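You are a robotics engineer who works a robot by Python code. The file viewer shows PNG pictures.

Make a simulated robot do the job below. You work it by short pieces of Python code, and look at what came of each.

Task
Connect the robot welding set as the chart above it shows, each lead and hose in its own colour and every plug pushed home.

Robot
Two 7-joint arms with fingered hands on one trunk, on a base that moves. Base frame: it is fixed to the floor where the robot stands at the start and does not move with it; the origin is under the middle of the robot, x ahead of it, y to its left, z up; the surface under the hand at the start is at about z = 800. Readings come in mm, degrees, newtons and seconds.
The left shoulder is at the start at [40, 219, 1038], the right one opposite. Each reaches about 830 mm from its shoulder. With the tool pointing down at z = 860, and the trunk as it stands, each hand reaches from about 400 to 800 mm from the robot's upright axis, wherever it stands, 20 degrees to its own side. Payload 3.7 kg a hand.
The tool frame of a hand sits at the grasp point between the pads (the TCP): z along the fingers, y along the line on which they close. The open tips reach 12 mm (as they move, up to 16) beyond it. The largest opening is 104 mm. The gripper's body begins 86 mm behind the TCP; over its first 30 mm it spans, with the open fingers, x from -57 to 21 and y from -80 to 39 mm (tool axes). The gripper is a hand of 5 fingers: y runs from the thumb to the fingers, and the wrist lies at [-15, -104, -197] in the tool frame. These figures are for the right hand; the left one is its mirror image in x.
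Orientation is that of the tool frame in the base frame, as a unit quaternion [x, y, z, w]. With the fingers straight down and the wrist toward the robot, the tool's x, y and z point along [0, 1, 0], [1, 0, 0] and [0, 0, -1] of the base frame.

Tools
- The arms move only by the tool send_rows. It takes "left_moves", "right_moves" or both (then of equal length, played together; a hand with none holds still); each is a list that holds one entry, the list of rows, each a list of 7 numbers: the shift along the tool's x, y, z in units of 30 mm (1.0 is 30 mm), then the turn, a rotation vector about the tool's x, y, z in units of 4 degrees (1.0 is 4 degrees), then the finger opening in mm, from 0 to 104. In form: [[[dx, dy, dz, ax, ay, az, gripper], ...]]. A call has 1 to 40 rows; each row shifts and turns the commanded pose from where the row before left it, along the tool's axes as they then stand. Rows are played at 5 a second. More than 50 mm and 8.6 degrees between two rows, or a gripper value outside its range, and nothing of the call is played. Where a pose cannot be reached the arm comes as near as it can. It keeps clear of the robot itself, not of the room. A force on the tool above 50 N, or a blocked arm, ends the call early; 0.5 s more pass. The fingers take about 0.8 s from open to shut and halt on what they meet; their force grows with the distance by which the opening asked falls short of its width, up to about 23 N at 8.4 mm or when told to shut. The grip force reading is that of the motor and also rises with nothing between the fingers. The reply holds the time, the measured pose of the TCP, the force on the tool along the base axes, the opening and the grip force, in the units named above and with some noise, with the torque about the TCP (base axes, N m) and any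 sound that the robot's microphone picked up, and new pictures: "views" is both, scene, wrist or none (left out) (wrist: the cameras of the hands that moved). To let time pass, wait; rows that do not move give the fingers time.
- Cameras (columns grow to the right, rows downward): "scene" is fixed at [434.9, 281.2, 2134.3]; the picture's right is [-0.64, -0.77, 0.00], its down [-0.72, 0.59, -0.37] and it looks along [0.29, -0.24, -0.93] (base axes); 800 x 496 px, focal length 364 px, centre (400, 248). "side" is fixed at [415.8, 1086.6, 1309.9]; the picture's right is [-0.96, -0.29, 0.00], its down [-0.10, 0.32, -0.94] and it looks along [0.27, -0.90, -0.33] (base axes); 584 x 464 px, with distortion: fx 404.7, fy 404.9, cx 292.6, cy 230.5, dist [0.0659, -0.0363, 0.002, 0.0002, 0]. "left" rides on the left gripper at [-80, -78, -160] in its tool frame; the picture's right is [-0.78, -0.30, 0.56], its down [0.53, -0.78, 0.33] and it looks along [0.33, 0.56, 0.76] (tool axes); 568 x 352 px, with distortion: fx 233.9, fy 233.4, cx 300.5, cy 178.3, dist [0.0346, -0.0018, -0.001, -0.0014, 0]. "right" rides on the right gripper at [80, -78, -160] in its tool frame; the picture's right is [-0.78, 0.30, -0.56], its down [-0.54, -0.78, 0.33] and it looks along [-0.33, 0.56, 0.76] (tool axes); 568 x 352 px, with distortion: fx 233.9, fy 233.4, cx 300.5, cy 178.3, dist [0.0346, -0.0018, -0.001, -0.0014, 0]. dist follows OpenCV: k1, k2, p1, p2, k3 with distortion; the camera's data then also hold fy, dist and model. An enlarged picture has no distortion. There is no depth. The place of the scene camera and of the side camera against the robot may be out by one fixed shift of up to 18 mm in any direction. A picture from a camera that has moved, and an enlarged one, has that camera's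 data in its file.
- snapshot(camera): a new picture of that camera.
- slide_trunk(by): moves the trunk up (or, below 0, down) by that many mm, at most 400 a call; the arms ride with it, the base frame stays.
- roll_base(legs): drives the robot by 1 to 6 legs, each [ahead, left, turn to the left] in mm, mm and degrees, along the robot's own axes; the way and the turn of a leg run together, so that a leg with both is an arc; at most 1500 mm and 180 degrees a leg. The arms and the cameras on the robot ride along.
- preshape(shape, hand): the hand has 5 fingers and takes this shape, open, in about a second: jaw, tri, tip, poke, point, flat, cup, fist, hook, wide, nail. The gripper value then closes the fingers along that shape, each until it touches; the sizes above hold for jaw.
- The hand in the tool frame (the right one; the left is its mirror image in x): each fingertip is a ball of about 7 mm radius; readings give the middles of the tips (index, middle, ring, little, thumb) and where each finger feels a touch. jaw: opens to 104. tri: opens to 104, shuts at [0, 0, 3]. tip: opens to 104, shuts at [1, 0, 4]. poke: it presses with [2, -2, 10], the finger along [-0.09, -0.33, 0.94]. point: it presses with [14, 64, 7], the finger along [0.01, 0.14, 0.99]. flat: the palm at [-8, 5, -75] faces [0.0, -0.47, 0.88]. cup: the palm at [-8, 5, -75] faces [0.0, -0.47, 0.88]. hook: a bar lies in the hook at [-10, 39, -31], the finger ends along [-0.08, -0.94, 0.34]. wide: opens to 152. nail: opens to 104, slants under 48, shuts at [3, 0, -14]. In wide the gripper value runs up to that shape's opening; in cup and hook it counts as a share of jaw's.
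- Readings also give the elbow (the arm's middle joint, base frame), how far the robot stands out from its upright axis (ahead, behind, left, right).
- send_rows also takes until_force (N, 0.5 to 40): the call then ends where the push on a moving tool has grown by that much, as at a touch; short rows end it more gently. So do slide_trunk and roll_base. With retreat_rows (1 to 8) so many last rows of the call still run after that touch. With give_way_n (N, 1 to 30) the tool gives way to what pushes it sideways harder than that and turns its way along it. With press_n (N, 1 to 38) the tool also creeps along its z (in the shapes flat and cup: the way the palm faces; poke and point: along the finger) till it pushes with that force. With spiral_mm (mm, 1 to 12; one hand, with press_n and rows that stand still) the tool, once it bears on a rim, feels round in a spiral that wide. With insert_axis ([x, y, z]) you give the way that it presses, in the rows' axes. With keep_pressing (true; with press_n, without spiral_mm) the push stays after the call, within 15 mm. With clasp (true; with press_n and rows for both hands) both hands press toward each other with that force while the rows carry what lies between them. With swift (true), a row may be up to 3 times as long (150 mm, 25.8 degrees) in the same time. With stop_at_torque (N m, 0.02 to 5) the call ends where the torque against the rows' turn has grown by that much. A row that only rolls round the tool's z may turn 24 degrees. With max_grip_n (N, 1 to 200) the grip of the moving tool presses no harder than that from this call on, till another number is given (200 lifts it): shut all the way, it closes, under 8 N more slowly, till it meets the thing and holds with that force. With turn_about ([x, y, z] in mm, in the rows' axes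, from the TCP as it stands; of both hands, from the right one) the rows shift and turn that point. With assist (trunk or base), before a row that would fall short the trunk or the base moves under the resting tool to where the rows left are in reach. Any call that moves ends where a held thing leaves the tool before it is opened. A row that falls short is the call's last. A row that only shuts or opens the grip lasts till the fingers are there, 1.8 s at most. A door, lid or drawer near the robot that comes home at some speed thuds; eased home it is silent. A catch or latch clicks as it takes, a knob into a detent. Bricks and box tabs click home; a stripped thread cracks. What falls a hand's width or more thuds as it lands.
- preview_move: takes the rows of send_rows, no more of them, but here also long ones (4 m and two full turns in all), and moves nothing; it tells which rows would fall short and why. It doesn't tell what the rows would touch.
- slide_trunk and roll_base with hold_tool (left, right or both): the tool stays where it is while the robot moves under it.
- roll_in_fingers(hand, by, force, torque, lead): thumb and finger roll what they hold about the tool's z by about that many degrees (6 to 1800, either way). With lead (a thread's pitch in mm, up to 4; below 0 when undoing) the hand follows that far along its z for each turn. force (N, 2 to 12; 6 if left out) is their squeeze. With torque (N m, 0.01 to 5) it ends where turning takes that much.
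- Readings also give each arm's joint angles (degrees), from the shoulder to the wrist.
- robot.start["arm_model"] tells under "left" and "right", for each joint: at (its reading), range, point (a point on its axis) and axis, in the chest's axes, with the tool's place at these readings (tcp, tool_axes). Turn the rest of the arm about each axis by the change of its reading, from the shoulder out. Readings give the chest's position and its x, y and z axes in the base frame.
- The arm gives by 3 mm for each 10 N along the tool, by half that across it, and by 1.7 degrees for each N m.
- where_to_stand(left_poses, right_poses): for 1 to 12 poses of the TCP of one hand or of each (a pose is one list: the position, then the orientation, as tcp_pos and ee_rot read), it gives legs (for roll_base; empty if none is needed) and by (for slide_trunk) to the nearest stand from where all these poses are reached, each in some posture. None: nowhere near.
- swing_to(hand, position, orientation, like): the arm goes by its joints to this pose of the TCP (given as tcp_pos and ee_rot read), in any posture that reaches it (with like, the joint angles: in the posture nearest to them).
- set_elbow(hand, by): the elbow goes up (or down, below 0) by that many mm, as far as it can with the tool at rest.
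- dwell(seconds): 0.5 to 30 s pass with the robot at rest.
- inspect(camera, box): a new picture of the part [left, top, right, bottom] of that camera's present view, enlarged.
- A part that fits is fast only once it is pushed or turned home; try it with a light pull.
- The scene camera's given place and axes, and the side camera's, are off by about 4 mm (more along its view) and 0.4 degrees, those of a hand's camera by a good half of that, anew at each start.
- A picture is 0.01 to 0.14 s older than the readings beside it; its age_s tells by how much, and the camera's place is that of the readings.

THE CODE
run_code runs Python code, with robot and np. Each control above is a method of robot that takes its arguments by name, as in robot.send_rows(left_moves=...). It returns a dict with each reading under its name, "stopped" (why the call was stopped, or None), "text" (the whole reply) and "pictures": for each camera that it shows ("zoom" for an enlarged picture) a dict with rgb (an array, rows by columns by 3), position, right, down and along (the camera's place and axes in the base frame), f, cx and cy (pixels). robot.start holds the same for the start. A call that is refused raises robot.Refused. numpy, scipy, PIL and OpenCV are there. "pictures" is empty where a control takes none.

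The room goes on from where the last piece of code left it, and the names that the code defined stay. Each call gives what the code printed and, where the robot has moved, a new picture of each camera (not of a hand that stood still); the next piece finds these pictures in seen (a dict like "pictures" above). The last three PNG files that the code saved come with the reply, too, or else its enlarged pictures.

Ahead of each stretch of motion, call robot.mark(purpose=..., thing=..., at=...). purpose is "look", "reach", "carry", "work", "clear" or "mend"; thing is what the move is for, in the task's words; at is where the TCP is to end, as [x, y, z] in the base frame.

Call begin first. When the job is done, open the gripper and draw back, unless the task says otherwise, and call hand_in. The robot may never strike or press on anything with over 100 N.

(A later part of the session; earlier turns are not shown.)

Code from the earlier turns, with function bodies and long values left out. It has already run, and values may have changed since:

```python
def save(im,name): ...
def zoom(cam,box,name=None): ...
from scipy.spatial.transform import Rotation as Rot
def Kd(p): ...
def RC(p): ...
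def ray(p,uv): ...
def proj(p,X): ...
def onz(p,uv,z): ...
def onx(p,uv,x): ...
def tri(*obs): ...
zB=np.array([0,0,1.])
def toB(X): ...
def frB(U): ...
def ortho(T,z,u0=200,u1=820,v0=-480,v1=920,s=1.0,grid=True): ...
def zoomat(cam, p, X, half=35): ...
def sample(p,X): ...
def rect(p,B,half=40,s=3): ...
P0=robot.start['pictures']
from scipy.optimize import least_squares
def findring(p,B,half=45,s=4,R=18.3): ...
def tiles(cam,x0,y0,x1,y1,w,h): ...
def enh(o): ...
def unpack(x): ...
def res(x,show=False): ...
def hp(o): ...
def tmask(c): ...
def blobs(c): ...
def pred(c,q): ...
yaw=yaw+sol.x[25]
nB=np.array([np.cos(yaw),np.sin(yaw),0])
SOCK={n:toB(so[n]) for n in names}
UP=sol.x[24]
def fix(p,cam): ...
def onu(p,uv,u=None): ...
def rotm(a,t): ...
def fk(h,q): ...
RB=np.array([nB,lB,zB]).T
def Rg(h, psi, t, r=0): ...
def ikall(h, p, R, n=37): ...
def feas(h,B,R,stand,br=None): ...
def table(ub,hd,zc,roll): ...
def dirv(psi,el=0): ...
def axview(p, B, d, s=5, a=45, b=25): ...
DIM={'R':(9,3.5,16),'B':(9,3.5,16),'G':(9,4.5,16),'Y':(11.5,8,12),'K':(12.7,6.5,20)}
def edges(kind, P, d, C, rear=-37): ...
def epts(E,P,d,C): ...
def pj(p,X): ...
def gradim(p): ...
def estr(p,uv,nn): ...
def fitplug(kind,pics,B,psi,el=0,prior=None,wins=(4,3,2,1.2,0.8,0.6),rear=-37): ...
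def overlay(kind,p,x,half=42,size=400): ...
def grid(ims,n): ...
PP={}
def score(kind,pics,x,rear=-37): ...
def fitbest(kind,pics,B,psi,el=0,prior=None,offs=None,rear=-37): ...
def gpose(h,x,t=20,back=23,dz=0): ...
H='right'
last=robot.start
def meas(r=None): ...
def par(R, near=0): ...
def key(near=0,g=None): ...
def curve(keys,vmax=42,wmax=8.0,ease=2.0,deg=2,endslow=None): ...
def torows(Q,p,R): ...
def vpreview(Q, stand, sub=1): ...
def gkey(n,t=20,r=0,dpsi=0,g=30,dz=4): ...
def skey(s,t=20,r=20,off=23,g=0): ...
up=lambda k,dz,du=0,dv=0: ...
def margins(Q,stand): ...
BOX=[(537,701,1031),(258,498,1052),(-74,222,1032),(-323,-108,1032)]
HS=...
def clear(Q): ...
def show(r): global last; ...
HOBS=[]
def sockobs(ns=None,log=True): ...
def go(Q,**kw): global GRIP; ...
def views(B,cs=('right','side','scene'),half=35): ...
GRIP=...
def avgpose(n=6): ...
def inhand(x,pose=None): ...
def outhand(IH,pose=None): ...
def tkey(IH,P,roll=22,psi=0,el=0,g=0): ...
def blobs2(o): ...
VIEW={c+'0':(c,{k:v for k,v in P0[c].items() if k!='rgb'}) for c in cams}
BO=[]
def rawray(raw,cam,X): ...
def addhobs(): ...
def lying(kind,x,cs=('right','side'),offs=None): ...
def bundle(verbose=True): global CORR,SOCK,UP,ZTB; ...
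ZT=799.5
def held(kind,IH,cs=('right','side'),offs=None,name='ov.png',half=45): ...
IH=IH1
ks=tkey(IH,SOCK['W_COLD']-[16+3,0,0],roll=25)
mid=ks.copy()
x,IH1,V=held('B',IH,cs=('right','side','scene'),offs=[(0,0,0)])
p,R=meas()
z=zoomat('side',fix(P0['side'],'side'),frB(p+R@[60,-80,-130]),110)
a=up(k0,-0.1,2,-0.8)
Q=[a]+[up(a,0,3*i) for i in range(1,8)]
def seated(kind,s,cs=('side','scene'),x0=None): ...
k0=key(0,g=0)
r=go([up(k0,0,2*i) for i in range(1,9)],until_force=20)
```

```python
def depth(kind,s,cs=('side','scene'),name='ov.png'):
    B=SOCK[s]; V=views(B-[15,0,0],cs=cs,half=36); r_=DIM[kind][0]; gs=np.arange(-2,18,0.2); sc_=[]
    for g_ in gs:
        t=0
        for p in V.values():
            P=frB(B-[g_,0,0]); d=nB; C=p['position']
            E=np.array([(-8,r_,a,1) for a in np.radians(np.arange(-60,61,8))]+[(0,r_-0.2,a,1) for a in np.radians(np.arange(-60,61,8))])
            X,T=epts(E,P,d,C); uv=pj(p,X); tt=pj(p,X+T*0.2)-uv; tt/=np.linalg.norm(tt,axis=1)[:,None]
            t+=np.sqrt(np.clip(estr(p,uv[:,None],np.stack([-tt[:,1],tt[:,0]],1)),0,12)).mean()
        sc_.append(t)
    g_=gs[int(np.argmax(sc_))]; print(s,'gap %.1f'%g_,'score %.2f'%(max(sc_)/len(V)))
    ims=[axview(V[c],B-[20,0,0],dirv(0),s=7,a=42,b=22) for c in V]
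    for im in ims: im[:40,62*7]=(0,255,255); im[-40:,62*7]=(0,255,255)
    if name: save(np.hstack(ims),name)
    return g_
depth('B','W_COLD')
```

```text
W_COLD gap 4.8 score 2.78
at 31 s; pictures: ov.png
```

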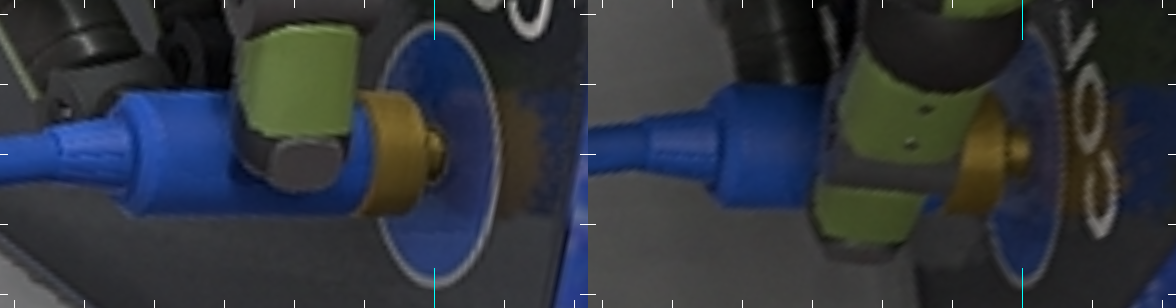

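```python
k0=key(0,g=0)
r=go([up(k0,0,2*i) for i in range(1,6)],until_force=11); print(r['right_fingertips'],r['right_ft_torque'])
depth('B','W_COLD')
p,R=meas(); z=zoomat('side',fix(P0['side'],'side'),frB(p+R@[0,-30,-70]),90); save(z['rgb'],'cam.png')
```

```text
t 32.2 stopped: None | tcp [ 749.6 -152.9  864.5] [-3.   9.2 24.6] | F [-24.8   2.   -1.1] | w 9.9 g 23.0 | q [  63.   85.  -74.   66. -102.   75.  -69.]
   > right_touch: [[9.2, 6.8, 5.1], [-10.2, 6.3, 2.7], -, -, [-8.2, -10.0, 1.6]]
   > right joints allow a turn about the tool's z of: [40.0, -60.0]
   > heard: snap
[[8.4, 9.9, 3.8], [-9.6, 12.0, 2.8], [-24.5, -3.8, -65.2], [-36.9, -4.8, -71.4], [-8.8, -13.1, 2.5]] [0.09, 0.13, -0.2]
W_COLD gap 0.6 score 2.87
at 32 s; pictures: scene, right, side, ov.png, cam.png
```

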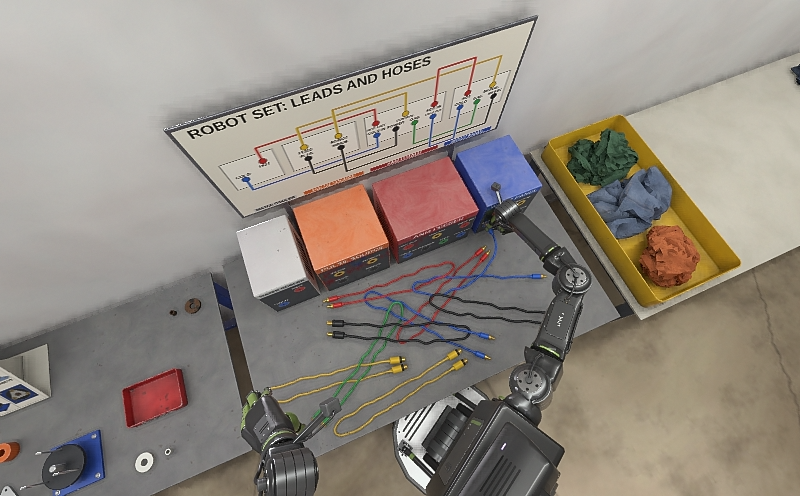

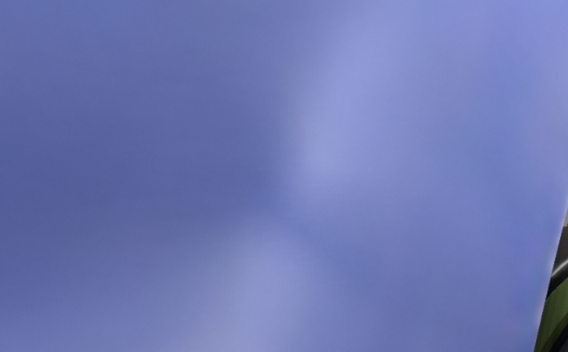

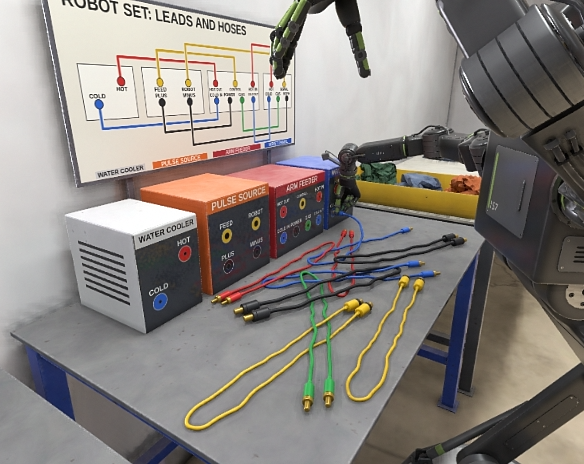

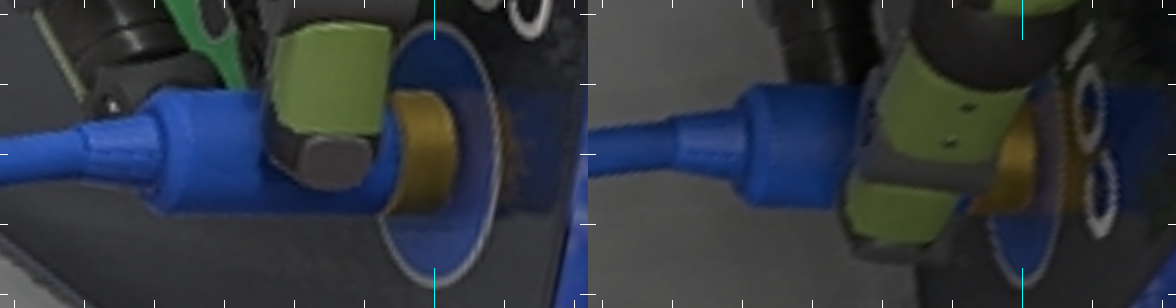

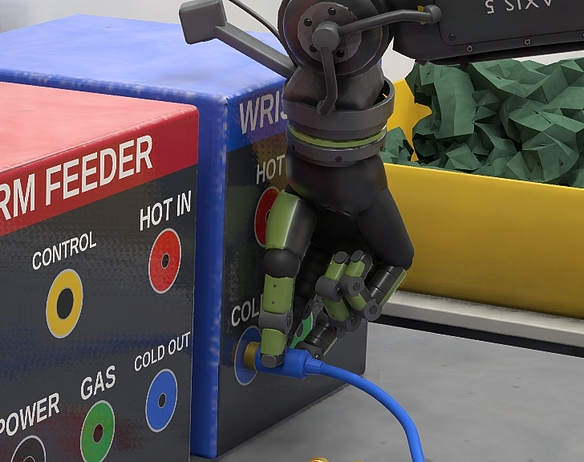

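```python
k0=key(0,g=0)
r=go([up(k0,0,-d) for d in(6,12,18,23,25,25,25)]); print(r['right_fingertips'])
depth('B','W_COLD')
```

```text
t 33.9 stopped: None | tcp [ 743.4 -150.1  864.4] [-2.  11.1 24.9] | F [12.8 -2.2 -0.5] | w 9.4 g 22.8 | q [  62.   89.  -74.   73. -102.   72.  -66.]
   > right_mean force: [11.1, -5.39, -0.95]
   > right_touch: [[9.7, 7.7, 5.9], [-8.7, 8.0, 3.0], -, -, [-1.5, -9.2, 2.1]]
   > right joints allow a turn about the tool's z of: [50.0, -60.0]
[[9.9, 12.4, 4.9], [-8.9, 12.3, 2.4], [-24.5, -3.8, -65.2], [-36.9, -4.8, -71.4], [-1.6, -14.0, 1.8]]
W_COLD gap 0.2 score 3.19
at 34 s; pictures: scene, right, left, side, ov.png
```

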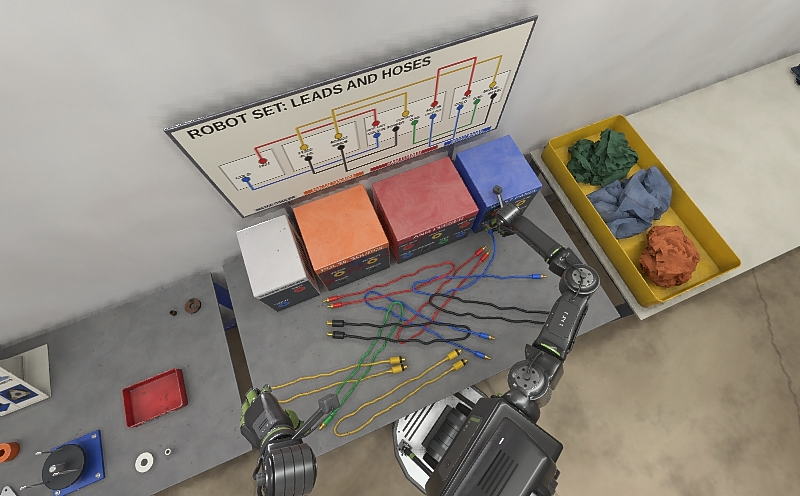

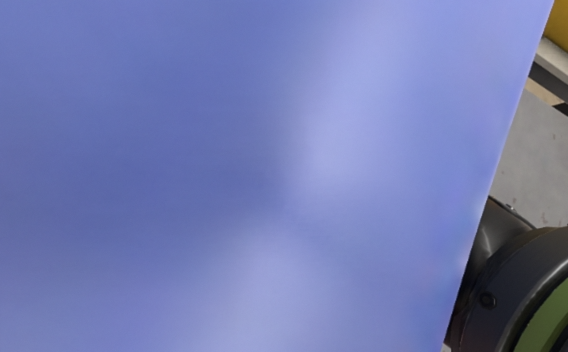

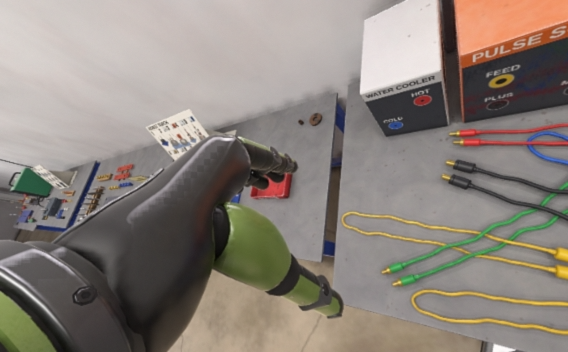

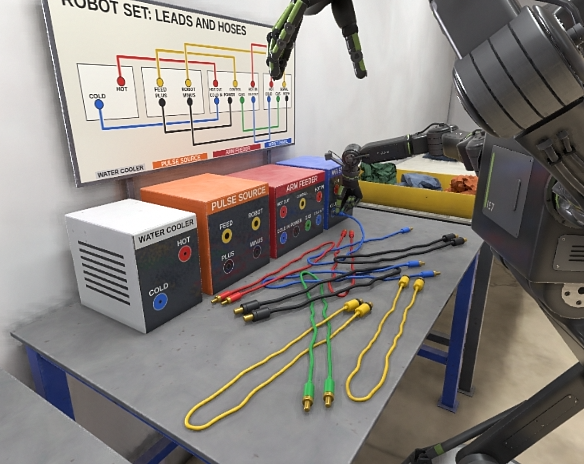

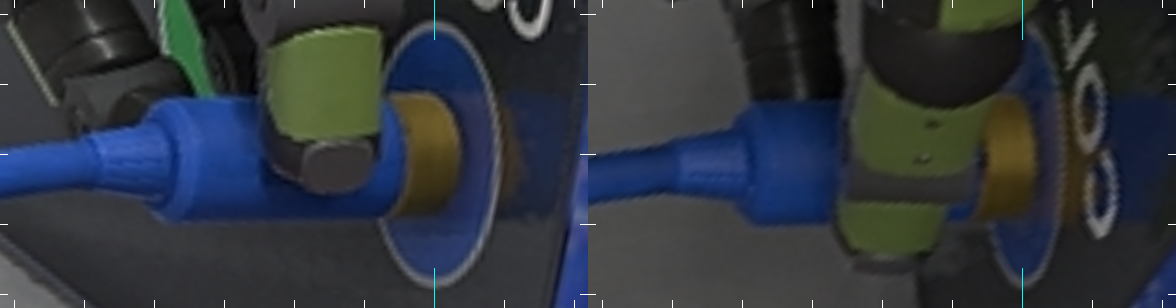

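```python
def release(thing,w=30):
    global GRIP
    p,R=meas(); robot.mark(purpose='clear',thing=thing,at=frB(p).tolist())
    r=show(robot.send_rows(right_moves=[[[0,0,0,0,0,0,w]]]) if H=='right' else robot.send_rows(left_moves=[[[0,0,0,0,0,0,w]]])); GRIP=w; return r
r=release('blue hose plug',30)
def gkey(n,t=13,r=-1,back=25,g=None):
    x=PP[n]; rad=DIM[n[0]][0]; z=ZT+{'B':11.0,'R':11.0,'G':11.0,'Y':13.0,'K':14.5}[n[0]]
    return np.array([*(x[:2]-back*dirv(x[3])[:2]),z,x[3],t,r,2*rad+9 if g is None else g])
x=PP['G1'].copy(); x[2]=ZT+9; PP['G1']=lying('G',x,cs=('scene','side','left'))
g=gkey('G1'); k0=key(0); print(g)
def stand():
    c=toB(last['chest position']); return (c[0],c[1],last['robot x, y, heading'][2]-np.degrees(yaw),c[2])
def check(Q):
    Q=np.array(Q); m=margins(Q[::2],stand()); rows=torows(Q,*meas()) if len(Q)<=40 else torows(Q[(len(Q)+1)%2::2],*meas())
    t=robot.preview_move(**{H+'_moves':[rows]})['text'].split('\n')[0]; print(len(Q),'rows; clear',clear(Q),'margin',min(m),m,'|',t[:260]); return t.startswith('every')
a=up(k0,45,-15,-15); b=up(k0,90,-110,60); b[3:6]=[15,13,12]
c=np.array([640,260,950,70,13,0,27]); d=up(g,120,60,-60)
Q=curve([k0,a,b,c,d,up(g,35)]); check(Q)
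```

```text
t 37.1 stopped: None | tcp [ 745.2 -151.4  864.3] [-2.5 10.4 24.9] | F [ 0.5 -0.7 -0.4] | w 30.6 g 0.1 | q [  62.   88.  -74.   71. -102.   74.  -67.]
   > right_mean force: [0.29, -0.66, -0.31]
   > right joints allow a turn about the tool's z of: [50.0, -60.0]
plug [368.8 691.5 808.1 116.6   1.7] (188, 197) 2.26
[380.  669.2 810.5 116.6  13.   -1.   27. ]
28 rows; clear (10.2, 0, 7) margin 12 [38, 41, 34, 23, 18, 17, 17, 18, 21, 26, 32, 31, 21, 12] | every row is in reach
at 37 s; pictures: scene, right, side, ov.png
```

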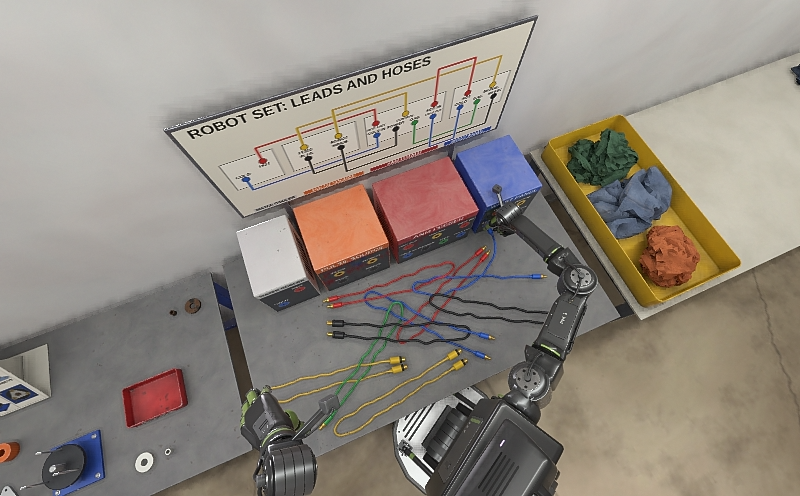

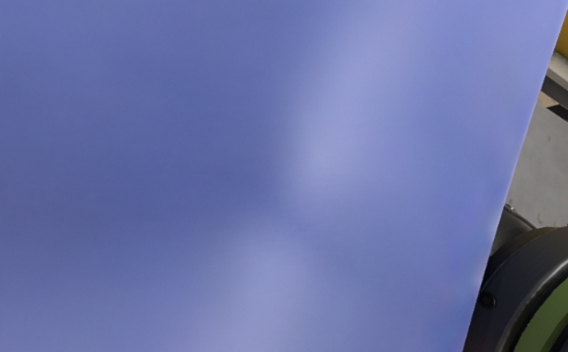

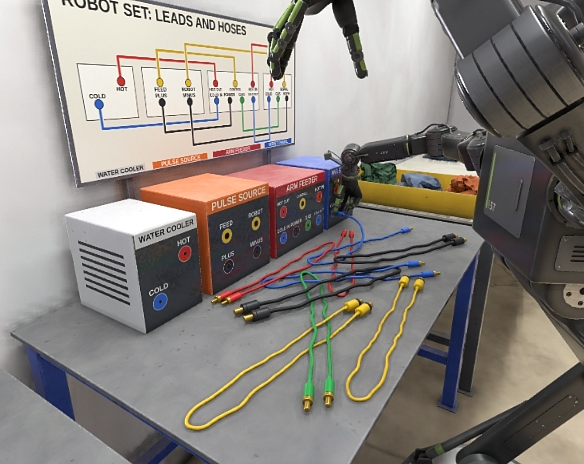

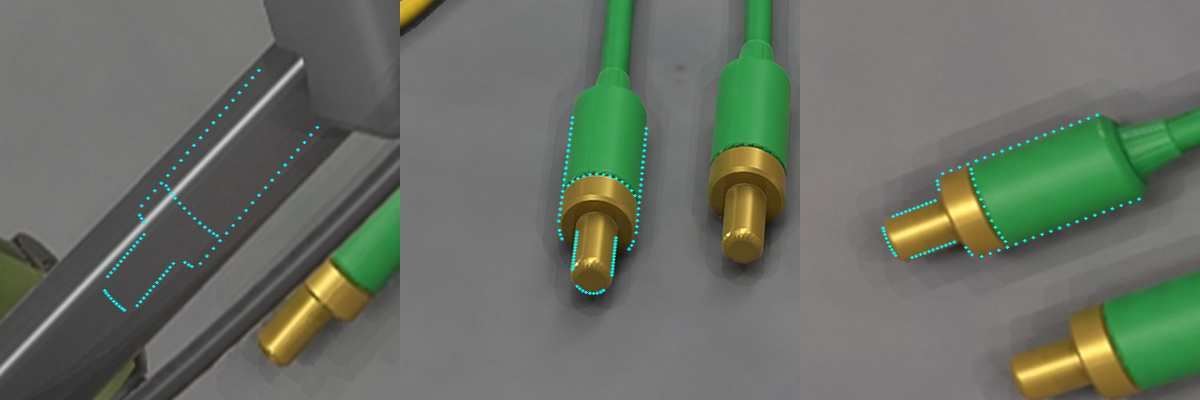

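```python
robot.mark(purpose='reach',thing='green gas hose plug',at=frB(g[:3]).tolist())
r=go(Q); print(toB(r['right_elbow']), r['right_fingertips'])
PP['G1']=lying('G',PP['G1'],cs=('right','side'),offs=[(0,0,0)])
depth('B','W_COLD',name='d.png')
```

```text
t 43.9 stopped: None | tcp [370.  671.  843.4] [116.9  12.9  -1.3] | F [ 0.2 -0.1  0.1] | w 27.0 g 0.0 | q [  72.  -12.  -94.   78. -148.   80.  -76.]
   > right joints allow a turn about the tool's z of: [20.0, -70.0]
[ 434.3  308.  1055.9] [[8.0, 20.8, 3.6], [-8.8, 19.9, 4.2], [-24.9, -7.0, -55.6], [-36.8, -7.6, -61.6], [0.3, -21.1, 3.1]]
plug [369.9 689.2 811.2 116.1  -1.9] (150, 166) 2.58
W_COLD gap 0.6 score 3.46
at 44 s; pictures: scene, right, side, ov.png, d.png
```

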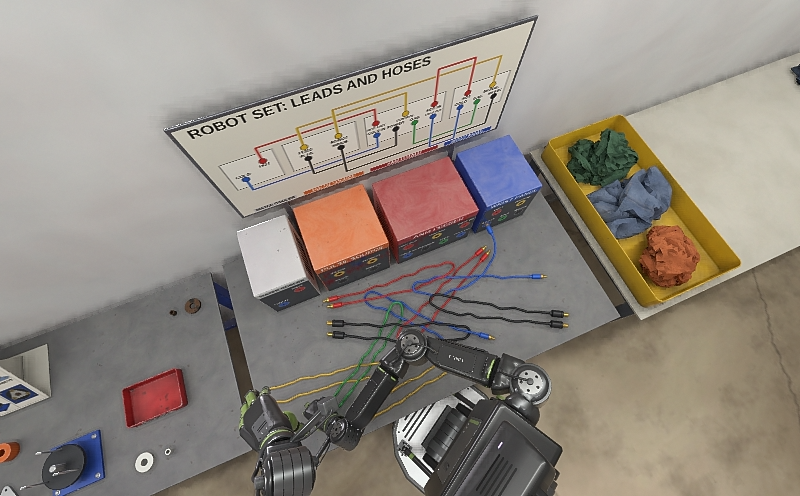

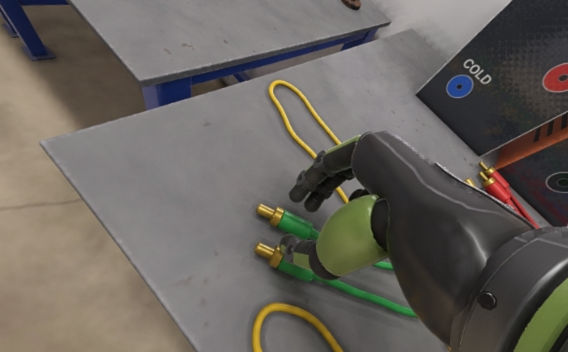

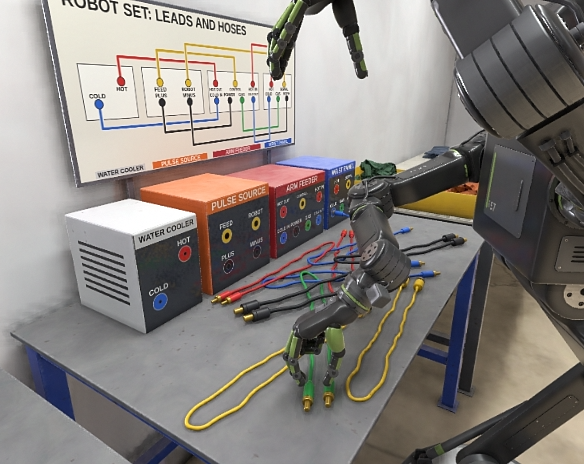

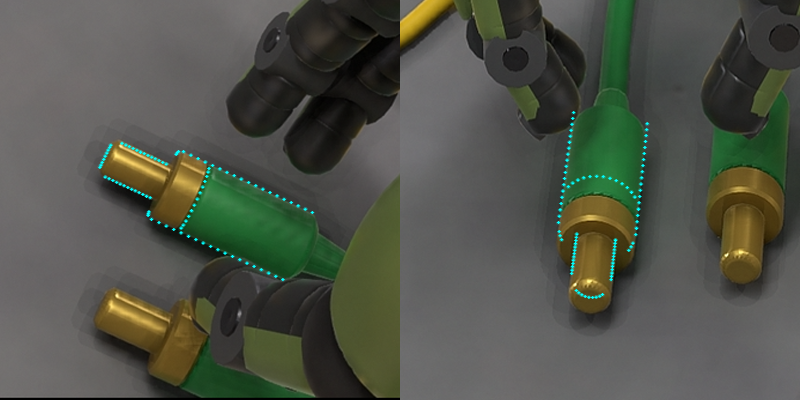

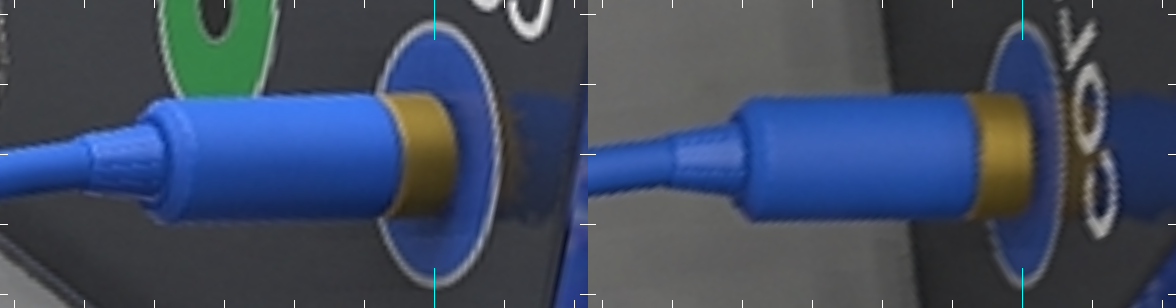

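```python
x0=np.array([368.8,691.5,808.5,116.6,0]); V=views(x0[:3]-10*dirv(x0[3]),cs=('right','side'),half=40); ims=[]
for c in V:
    x,q,s_=fitbest('G',[V[c]],x0[:3],x0[3],prior=lambda x:[(x[2]-ZT-9)/0.1,x[4]/0.5]); print(c,x,q,s_); ims.append(overlay('G',V[c],x,half=50))
    if c=='right': xr=x
save(grid(ims,2),'ov.png')
sockobs()
```

```text
right [371.2 689.6 808.5 116.5  -0.4] (87, 92) 2.92
side [368.8 691.8 808.5 116.5   0.4] (91, 92) 2.94
socket offsets (v,z): {'C_COLD': array([-0.9,  1.1])}
at 44 s; pictures: ov.png
```

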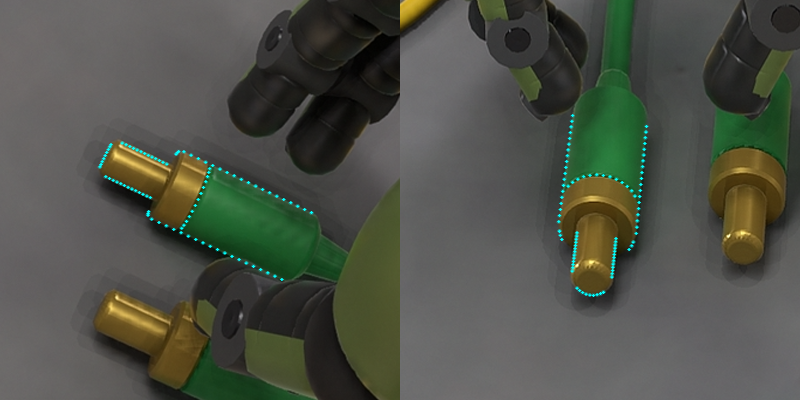

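```python
def still(g,n=1): return [[0,0,0,0,0,0,float(g)]]*n
def send(rows,**kw): return robot.send_rows(**{H+'_moves':[rows]},**kw)
def go(Q,**kw):
    global GRIP
    Q=np.array(Q); rows=torows(Q,*meas()); r=None
    for i in range(0,len(rows),40):
        r=send(rows[i:i+40],**kw)
        if r['stopped']: break
    GRIP=float(Q[-1][6]); return show(r)
def tips(r=None):
    r=r or last; p,R=meas(r); T=np.array(r[H+'_fingertips'])[[0,1,4]]; print('tips z',(T@R.T+p)[:,2],'tool',T.tolist())
def force(r=None):
    r=r or last; return RB.T@np.array(r.get(H+'_mean force',r[H+'_contact_force']))
def sink(n,thing,shift=1.5,g=None,t=13,r=-2.5,back=25,dz=0):
    k=gkey(n,t=t,r=r,back=back,g=g); k[:3]+=Rg(H,k[3],0)[:,1]*shift; k[2]+=dz
    robot.mark(purpose='reach',thing=thing,at=frB(k[:3]).tolist())
    k0=key(k[3],g=k[6]); rr=go(curve([k0,up(k,min(22,k0[2]-k[2]-2)),k],vmax=14,ease=1.5)); print('aim',k); tips(); return k
def shut():
    global GRIP
    r=show(send(still(0))); GRIP=0; tips(); return r
PP['G1']=xr
k=sink('G1','green gas hose plug',g=24)
F=force()
if 1.5<F[2]<9: shut()
x,IH,V=held('G',inhand(PP['G1']),cs=('right',),offs=[(0,0,0)])
```

```text
t 45.1 stopped: None | tcp [381.9 665.3 813. ] [116.6  13.   -2.5] | F [1.5 0.1 3.2] | w 24.9 g 0.1 | q [  69.  -11.  -97.   76. -151.   76.  -75.]
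   > right_touch: [-, [-12.9, 16.7, 10.6], -, -, [-5.6, -21.5, 11.1]]
   > right joints allow a turn about the tool's z of: [30.0, -70.0]
aim [383.7 667.9 810.5 116.5  13.   -2.5  24. ]
tips z [812.1 809.2 808.4] tool [[8.7, 19.6, 3.8], [-9.3, 19.3, 2.6], [0.6, -19.6, 4.0]]
t 45.9 stopped: None | tcp [381.9 665.1 813.1] [116.6  13.   -2.5] | F [0.5 0.6 5.3] | w 13.4 g 3.6 | q [  69.  -11.  -97.   76. -151.   76.  -75.]
   > right_mean force: [0.34, 0.01, 4.81]
   > right_touch: [[8.6, 6.7, 3.8], [-11.5, 11.0, 9.8], -, -, [-2.3, -13.5, 6.5]]
   > right joints allow a turn about the tool's z of: [30.0, -70.0]
tips z [811.4 808.  809.7] tool [[9.6, 12.8, 4.5], [-9.1, 13.7, 3.7], [0.8, -16.7, 2.9]]
held [370.1 690.4 809.1 114.9  -4. ] (65, 67) 2.91 in hand [26.3  0.6 10.2] pitch 17.0 yaw 1.5 mid [-0.  -0.1  2.1]
at 46 s; pictures: scene, right, side, ov.png
```

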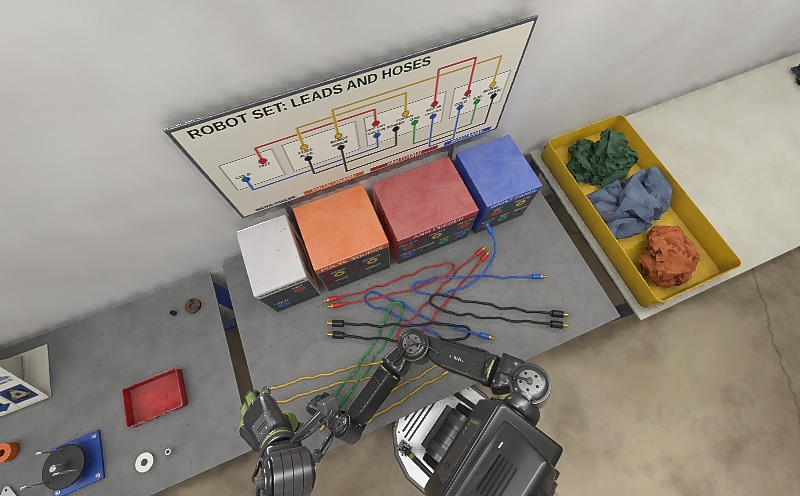

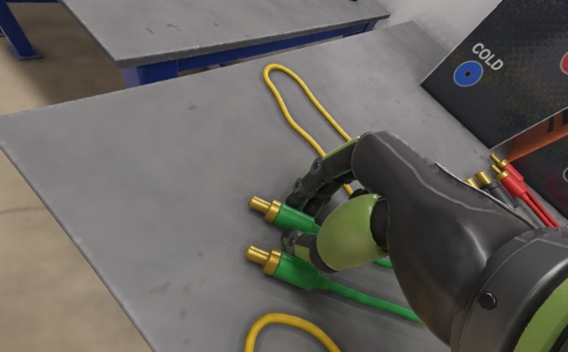

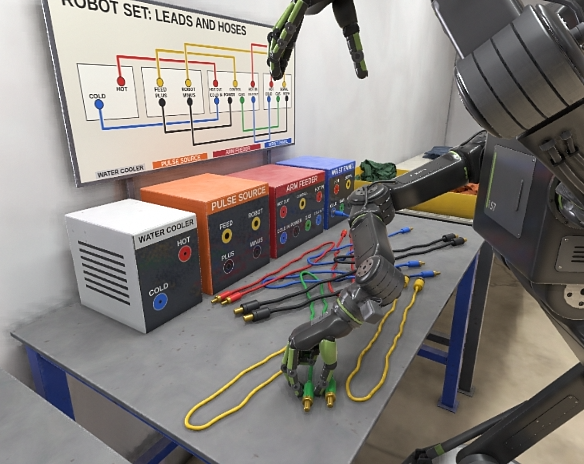

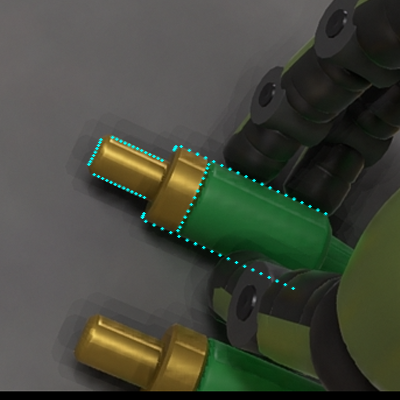

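```python
def nomIH(back=25,t=13): return (np.array([back,-1.2,4.5+back*np.tan(np.radians(t))]),np.array([np.cos(np.radians(t)),0,np.sin(np.radians(t))]))
r=show(send(still(0,2))); tips()
IH=nomIH(25.5,14)
k0=key(116,g=0); ks=tkey(IH,SOCK['GAS']-[16+22,0,0],roll=22); print(ks)
m1=up(k0,85,10,-10); m2=np.array([560,400,905,85,13,0,0]); m3=up(ks,25,-130,10); m3[3]=15; m3[5]=15
Q=curve([k0,m1,m2,m3,ks],vmax=38); ok=check(Q); print(clear([up(ks,0,46)]))
if ok and last['right_grasp_force']>18:
    robot.mark(purpose='carry',thing='green gas hose plug',at=frB(ks[:3]).tolist())
    r=go(Q); tips()
    x,IH,V=held('G',IH,cs=('right','side','scene'))
```

```text
t 46.8 stopped: None | tcp [382.1 665.5 812.7] [116.6  13.   -2.5] | F [0.9 1.1 4.1] | w 11.3 g 23.3 | q [  69.  -11.  -97.   76. -151.   76.  -75.]
   > right_mean force: [0.68, 0.81, 4.3]
   > right_touch: [[8.4, 7.9, 3.9], [-11.2, 8.3, 4.8], -, -, [0.6, -9.0, 2.6]]
   > right joints allow a turn about the tool's z of: [30.0, -70.0]
tips z [810.9 808.1 809.3] tool [[9.2, 11.9, 4.5], [-9.3, 12.3, 3.1], [0.3, -14.0, 2.9]]
[699.2  33.  863.2  -0.   14.   22.    0. ]
25 rows; clear (18.7, 24, 0) margin 10 [12, 18, 27, 33, 28, 22, 17, 12, 10, 11, 19, 31, 31] | every row is in reach
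(7.4, 0, 7)
t 52.3 stopped: None | tcp [697.2  29.9 859.7] [-0.2 13.7 22.2] | F [ 0.  -0.1  0.4] | w 9.8 g 18.4 | q [  68.   81.  -80.  102. -114.   85.  -30.]
   > right_touch: [[9.9, 9.4, 5.1], [-10.2, 7.7, 7.1], -, -, [1.0, -8.5, 4.1]]
   > right joints allow a turn about the tool's z of: [240.0, -80.0]
tips z [853.  851.9 863.3] tool [[9.5, 13.0, 4.3], [-10.0, 9.7, 2.2], [0.9, -13.1, 1.7]]
held [718.9  31.5 854.5   7.8 -10.7] (50, 56) 1.06 in hand [19.8  0.3 10.4] pitch 26.6 yaw -3.3 mid [-0.   1.6  0.5]
at 53 s; pictures: scene, right, side, ov.png
```

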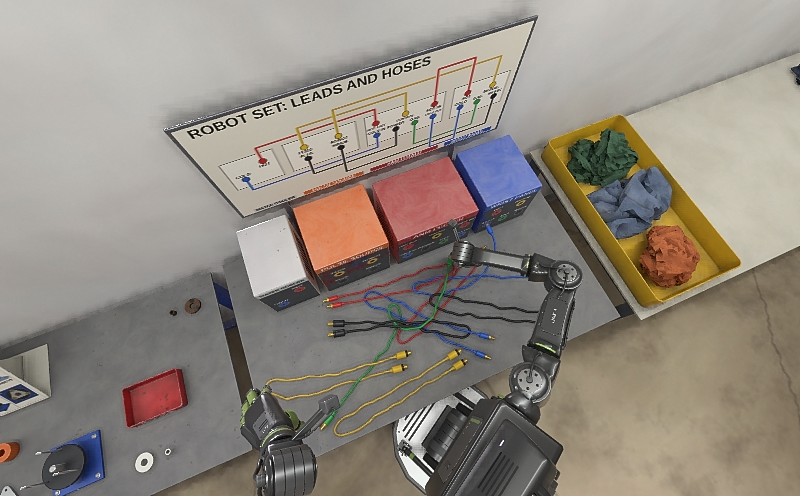

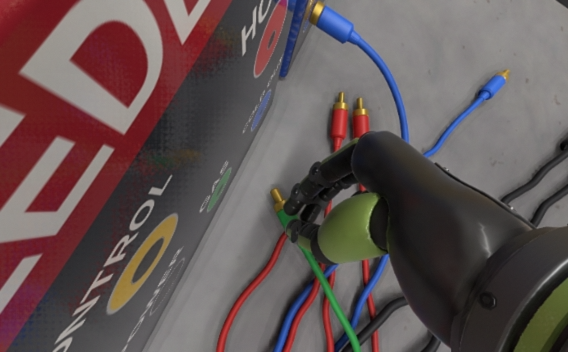

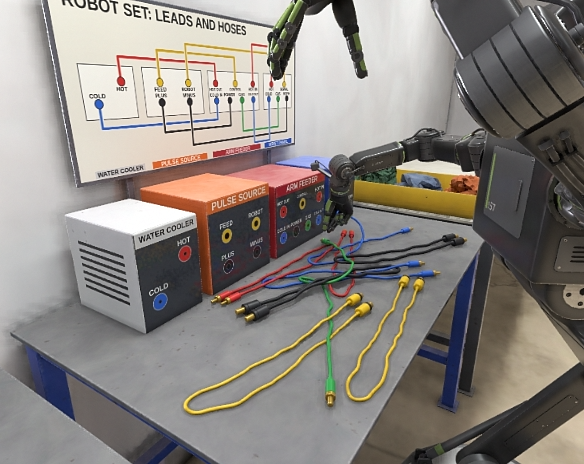

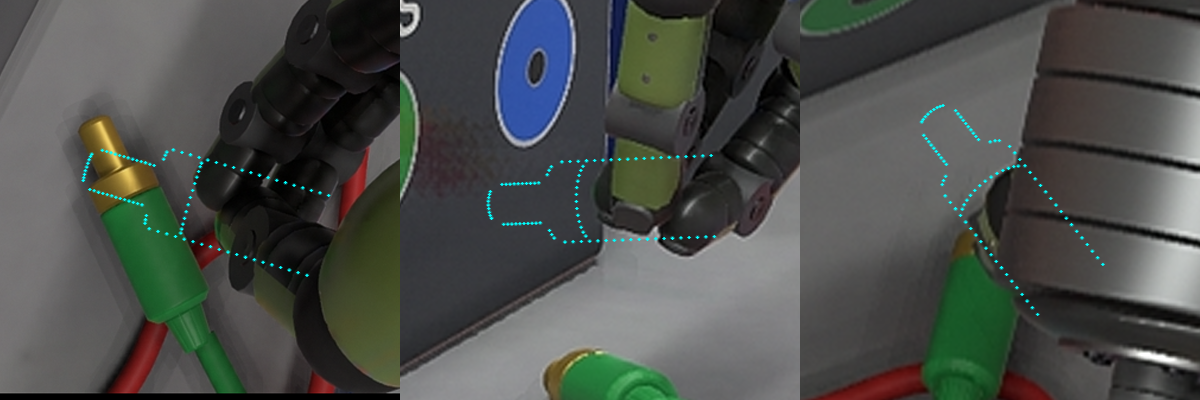

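```python
pr=fix(robot.snapshot(camera='right')['pictures']['right'],'right')
a=toB(onz(pr,(275,190),812)); b=toB(onz(pr,(296,232),814)); print(a,b); psi=np.degrees(np.arctan2(*(a-b)[1::-1]))
x=np.array([*(a-16*dirv(psi)),psi,0]); V=views(x[:3]-10*dirv(psi),cs=('right','side'),half=45)
x,q,s_=fitbest('G',list(V.values()),x[:3],psi,-8); print(x,q,s_); PP['G1']=x
save(grid([overlay('G',V[c],x,half=50) for c in V],2),'ov.png')
def plan_view(name='plan.png',s=1.0,**kw):
    T=[fix(p,'scene') for p in tiles('scene',215,170,625,460,136,84)]
    k=dict(u0=255,u1=790,v0=-410,v1=860); k.update(kw); save(ortho(T,ZT+8,s=s,**k),name); return T
Tn=plan_view()
```

```text
[721.6  10.8 812. ] [684.6  40.5 814. ]
[710.4  19.3 809.7 -38.4 -11.8] (124, 138) 2.57
at 53 s; pictures: ov.png, plan.png
```

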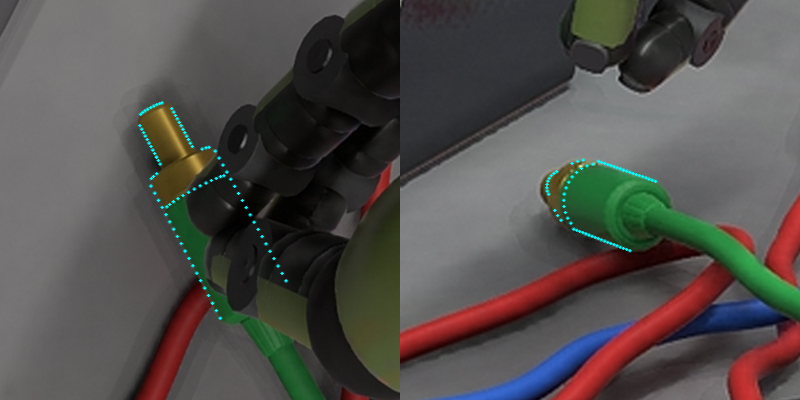

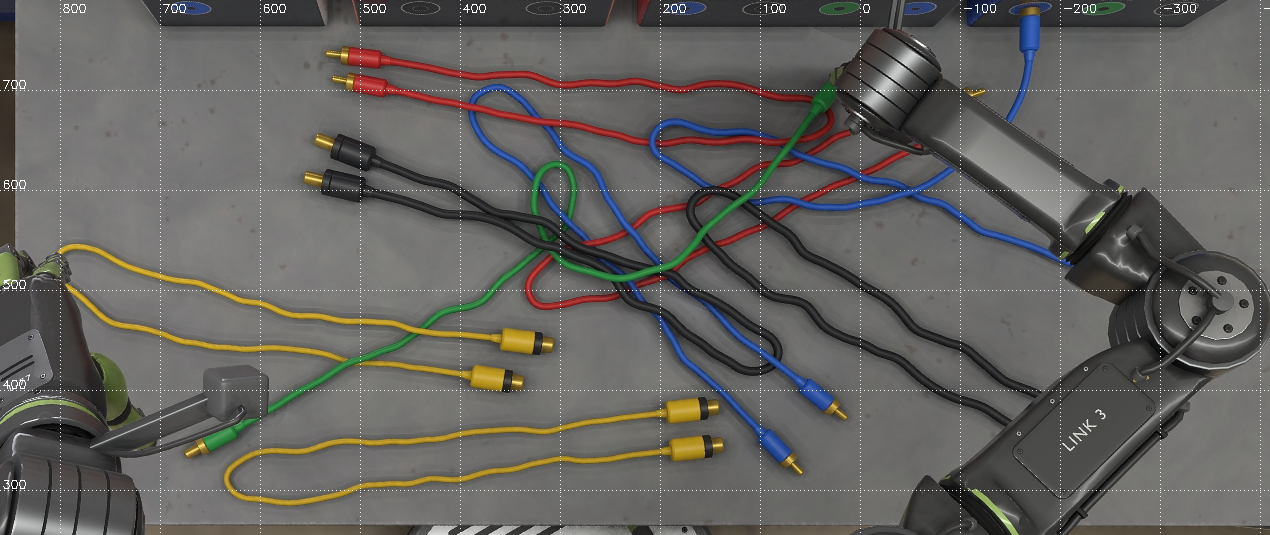

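```python
for n in PP:
    if n!='G1': PP[n][2]=ZT+DIM[n[0]][0]; PP[n][1]+=1.2
def LK():
    K={n:gkey(n,t=t,r=-2.5) for n,t in[('G1',2),('RB1',13),('RB2',13),('BB1',13)]}
    K.update({s:np.array([*(SOCK[s]-[22,0,-4]),0,13,ro,0]) for s,ro in[('GAS',22),('W_HOT',25),('COLDOUT',15),('HOTIN',25)]})
    K.update({s+'p':K[s]-[45,0,0,0,0,0,0] for s in['GAS','W_HOT','COLDOUT','HOTIN']}); return K
K=LK(); res_=[]
for ub in (0,30,60,90):
  for vb in (-200,-160,-120,-80,-40):
    if np.hypot(277-ub,-389-vb)<320: continue
    for hd in(-10,-20,-30):
        s_=(ub,vb,hd,1150); m={}
        for n,k in K.items():
            r=feas('left',k[:3],Rg('left',*k[3:6]),s_,-1); m[n]=int(r[2]) if r else 0
        res_.append((min(m.values()),s_,m))
for r in sorted(res_,key=lambda r:-r[0])[:8]: print(r)
```

```text
(26, (0, -200, -20, 1150), {'G1': 38, 'RB1': 57, 'RB2': 49, 'BB1': 34, 'GAS': 41, 'W_HOT': 29, 'COLDOUT': 35, 'HOTIN': 32, 'GASp': 38, 'W_HOTp': 26, 'COLDOUTp': 29, 'HOTINp': 31})
(20, (0, -200, -30, 1150), {'G1': 39, 'RB1': 50, 'RB2': 44, 'BB1': 26, 'GAS': 39, 'W_HOT': 30, 'COLDOUT': 33, 'HOTIN': 30, 'GASp': 35, 'W_HOTp': 20, 'COLDOUTp': 25, 'HOTINp': 28})
(20, (30, -120, -20, 1150), {'G1': 32, 'RB1': 50, 'RB2': 43, 'BB1': 37, 'GAS': 34, 'W_HOT': 28, 'COLDOUT': 29, 'HOTIN': 29, 'GASp': 25, 'W_HOTp': 20, 'COLDOUTp': 20, 'HOTINp': 22})
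(19, (0, -160, -30, 1150), {'G1': 35, 'RB1': 51, 'RB2': 46, 'BB1': 29, 'GAS': 36, 'W_HOT': 29, 'COLDOUT': 30, 'HOTIN': 31, 'GASp': 31, 'W_HOTp': 19, 'COLDOUTp': 22, 'HOTINp': 26})
(19, (0, -120, -30, 1150), {'G1': 31, 'RB1': 51, 'RB2': 42, 'BB1': 34, 'GAS': 35, 'W_HOT': 29, 'COLDOUT': 29, 'HOTIN': 29, 'GASp': 27, 'W_HOTp': 19, 'COLDOUTp': 20, 'HOTINp': 23})
(19, (0, -80, -30, 1150), {'G1': 33, 'RB1': 51, 'RB2': 40, 'BB1': 39, 'GAS': 32, 'W_HOT': 21, 'COLDOUT': 29, 'HOTIN': 31, 'GASp': 24, 'W_HOTp': 19, 'COLDOUTp': 19, 'HOTINp': 21})
(19, (30, -160, -20, 1150), {'G1': 35, 'RB1': 53, 'RB2': 42, 'BB1': 32, 'GAS': 36, 'W_HOT': 29, 'COLDOUT': 31, 'HOTIN': 32, 'GASp': 28, 'W_HOTp': 19, 'COLDOUTp': 22, 'HOTINp': 24})
(15, (60, -80, -20, 1150), {'G1': 31, 'RB1': 45, 'RB2': 36, 'BB1': 38, 'GAS': 25, 'W_HOT': 26, 'COLDOUT': 22, 'HOTIN': 23, 'GASp': 20, 'W_HOTp': 15, 'COLDOUTp': 15, 'HOTINp': 15})
at 53 s; pictures: none, as the robot has not moved
```

```python
SL=(30,-150,-18,1150)
def clear(Q):
    m=(1e9,None,None); sg=np.array([1 if H=='right' else -1,1,1])
    for i,q in enumerate(Q):
        R=Rg(H,*q[3:6])
        for j,(c,r) in enumerate(HS):
            X=q[:3]+R@(np.array(c)*sg)
            for v0,v1,zt in BOX:
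                d=np.linalg.norm(np.maximum([UP-X[0],max(v0-X[1],X[1]-v1),X[2]-zt],0))-r
                if d<m[0]: m=(round(float(d),1),i,j)
    return m
BOX=[(537,701,1029),(258,498,1050),(-74,222,1030),(-323,-108,1030)]
HS[0]=((85,-86,-171),21)
def margins(Q,stand):
    out=[]
    for q in Q:
        r=feas(H,q[:3],Rg(H,*q[3:6]),stand,1 if H=='right' else -1); out.append(int(r[2]) if r else -1)
    return out
def vpreview(Q,stand,sub=1):
    ub,vb,hd,zc=stand; c0=toB(last['chest position']); h0=last['robot x, y, heading'][2]-np.degrees(yaw)
    Rz=rotm(zB,np.radians(h0-hd)); Q=np.array(Q); Q=Q[list(range(sub-1,len(Q)-1,sub))+[len(Q)-1]].copy()
    Q[:,:3]=(Q[:,:3]-[ub,vb,zc])@Rz.T+c0; Q[:,3]+=h0-hd
    return robot.preview_move(**{H+'_moves':[torows(Q,*meas())]})['text'].split('\n')[0]
def par(R,near=0):
    f=lambda a:Rot.from_matrix(Rg(H,*a).T@R).as_rotvec(); sg=1 if H=='right' else -1
    a=least_squares(f,[np.degrees(np.arctan2(sg*R[1,0],sg*R[0,0])),15,0]).x; a[0]=near+(a[0]-near+180)%360-180; return a
H='left'; k0=key(-90,104); s0=stand(); k1=k0.copy(); k1[:3]=rotm(zB,np.radians(SL[2]-s0[2]))@(k0[:3]-[s0[0],s0[1],s0[3]])+[SL[0],SL[1],SL[3]]; k1[3]+=SL[2]-s0[2]; print(k1)
Q0=curve([k1,[620,0,1100,-80,0,0,60],up(K['G1'],120,-20),up(K['G1'],35)]); print(clear(Q0))
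seq=[K['G1'],up(K['G1'],40),K['GASp'],K['GAS'],up(K['GAS'],60,-90),up(K['RB1'],50),K['RB1'],up(K['RB1'],70),K['W_HOTp'],K['W_HOT'],up(K['W_HOT'],30,-120),up(K['BB1'],60),K['BB1'],up(K['BB1'],80),up(K['COLDOUTp'],20,-70),K['COLDOUT'],up(K['COLDOUT'],60,-90),K['RB2'],up(K['RB2'],80),K['HOTINp'],K['HOTIN']]
Q=np.vstack([Q0[2::3],seq]); print(len(Q),margins(Q,SL)); print(vpreview(Q,SL)); print({n:clear([K[n]]) for n in K})
H='right'
```

```text
[ 511.  -138.4 1322.2 -108.    -0.     0.2  104. ]
(34.1, 15, 7)
26 [23, 28, 30, 26, 30, 34, 31, 29, 35, 23, 48, 52, 47, 21, 30, 9, 30, 35, 29, 12, 31, 15, 43, 40, 25, 31]
every row is in reach
{'G1': (34.1, 0, 7), 'RB1': (34.5, 0, 7), 'RB2': (63.1, 0, 7), 'BB1': (188.8, 0, 6), 'GAS': (9.3, 0, 7), 'W_HOT': (9.5, 0, 7), 'COLDOUT': (9.3, 0, 7), 'HOTIN': (9.3, 0, 7), 'GASp': (23.3, 0, 0), 'W_HOTp': (54.5, 0, 7), 'COLDOUTp': (20.9, 0, 0), 'HOTINp': (54.3, 0, 7)}
at 53 s; pictures: scene, side
```

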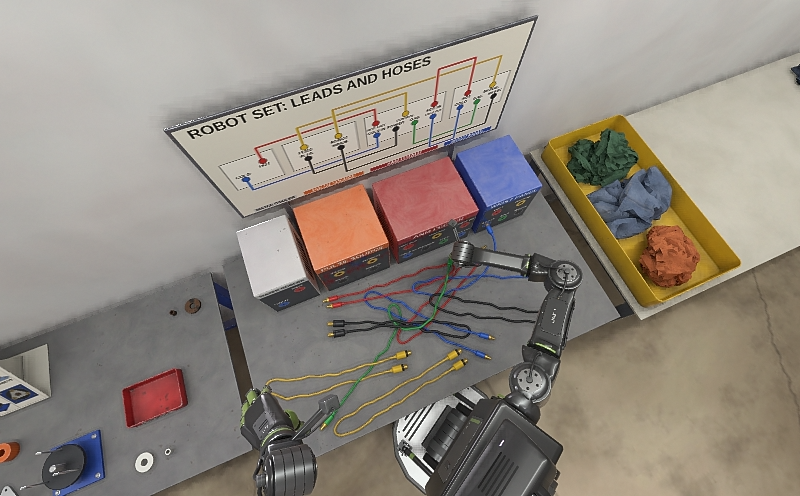

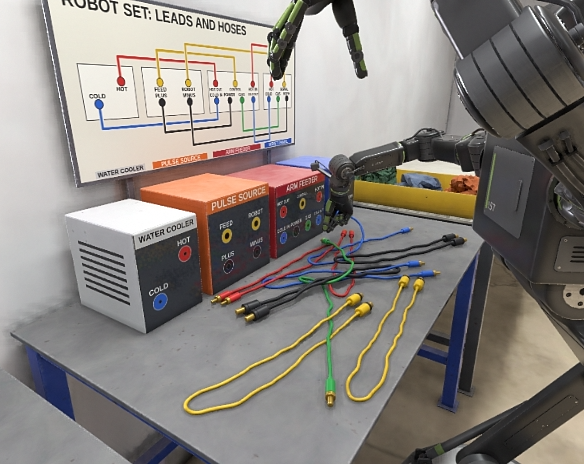

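```python
k0=key(0,g=27); pk=np.array([650,-40,1010,0,13,25,27.])
Q=curve([k0,up(k0,60,-40),pk]); 
def drive(tg):
    x,y,hd=last['robot x, y, heading']; s0=stand(); th=np.radians(tg[2]-s0[2])
    d=rotm(zB,-np.radians(hd))@(frB([tg[0],tg[1],0])-[x,y,0])
    V=np.array([[np.sin(th),-(1-np.cos(th))],[1-np.cos(th),np.sin(th)]])/th if abs(th)>1e-3 else np.eye(2); leg=np.linalg.solve(V,d[:2])
    r=show(robot.roll_base(legs=[[float(leg[0]),float(leg[1]),float(np.degrees(th))]])); print('stand',np.array(stand())); return r
if check(Q):
    robot.mark(purpose='clear',thing='green gas hose plug',at=frB(pk[:3]).tolist())
    go(Q)
    robot.mark(purpose='mend',thing='green gas hose plug',at=frB(K['G1'][:3]).tolist())
    drive(SL)
    H='left'; GRIP=104
    r=show(robot.preshape(shape='tri',hand='left')); print(r['left_fingertips'])
def sockobs(ns=None,log=True,thr=14):
    p=robot.snapshot(camera=H)['pictures'][H]; pf=fix(p,H); out={}
    for n in ns or SOCK:
        X=frB(SOCK[n]); w=p['position']-X
        if -(w@nB)/np.linalg.norm(w)<0.12 or (-w)@p['along']<0.45*np.linalg.norm(w): continue
        c=proj(pf,X)[0]
        if not(15<c[0]<553 and 15<c[1]<337): continue
        z=zoomat(H,pf,X,30); zf=fix(z,H); Bn,sc_=findring(zf,SOCK[n],half=32)
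        if sc_>thr:
            uv=proj(zf,frB(Bn))[0]; out[n]=(Bn-SOCK[n])[1:]
            if log: HOBS.append((n,{k:v for k,v in z.items() if k!='rgb'},uv,last['time'],H))
    print('socket offsets (v,z):',out); return out
HOBS[:]=[h if len(h)==5 else (*h,'right') for h in HOBS]
def addhobs():
    while HOBS:
        n,z,uv,t,h=HOBS.pop(); vn='%s@%.1f'%(h,t); VIEW.setdefault(vn,(h,z)); BO.append((vn,n,ray(z,uv)[1],0.2))
sockobs()
```

```text
7 rows; clear (30.0, 0, 0) margin 29 [29, 34, 33, 30] | every row is in reach
t 55.8 stopped: None | tcp [ 650.1  -37.7 1009.7] [-0.1 13.3 24.7] | F [-0.7  0.8 -0.8] | w 28.2 g 0.0 | q [  78.   98.  -65.  109. -101.  102.  -44.]
   > right joints allow a turn about the tool's z of: [30.0, -90.0]
t 59.3 stopped: None | tcp [ 179.6 -771.2 1010.3] [-48.5  13.2  24.8] | F [-0.3 -0.2 -0.7] | w 28.2 g 0.0 | q [  78.   97.  -65.  109. -101.  102.  -44.]
stand [  21.9 -154.9  -18.4 1151.1]
t 60.2 stopped: None | tcp [ 503.1 -147.  1321.7] [-108.5    0.     0.2] | F [-0.2  0.   0.3] | w 101.7 g 0.0 | q [ 122.   31.  -62.   83.   82. -115.   50.]
[[-9.2, 58.9, 3.4], [9.1, 58.9, 3.9], [24.9, -7.6, -50.8], [36.3, -9.5, -55.1], [0.4, -59.1, 2.0]]
socket offsets (v,z): {'FEED': array([-1.3,  3. ]), 'ROBOT': array([-0.6,  2.6]), 'PLUS': array([-1. ,  3.2]), 'MINUS': array([-0.4,  2.9]), 'HOTIN': array([0.9, 1. ]), 'GAS': array([0.8, 1.7]), 'COLDOUT': array([0.9, 1.4]), 'W_HOT': array([1.1, 0.5]), 'SIGNAL': array([1.4, 0.1]), 'W_COLD': array([1.2, 0.9]), 'W_GAS': array([1.3, 0.6]), 'WORK': array([1.3, 0.1])}
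at 60 s; pictures: scene, right, left, side, 391_zoom.png, 392_zoom.png, 393_zoom.png
```

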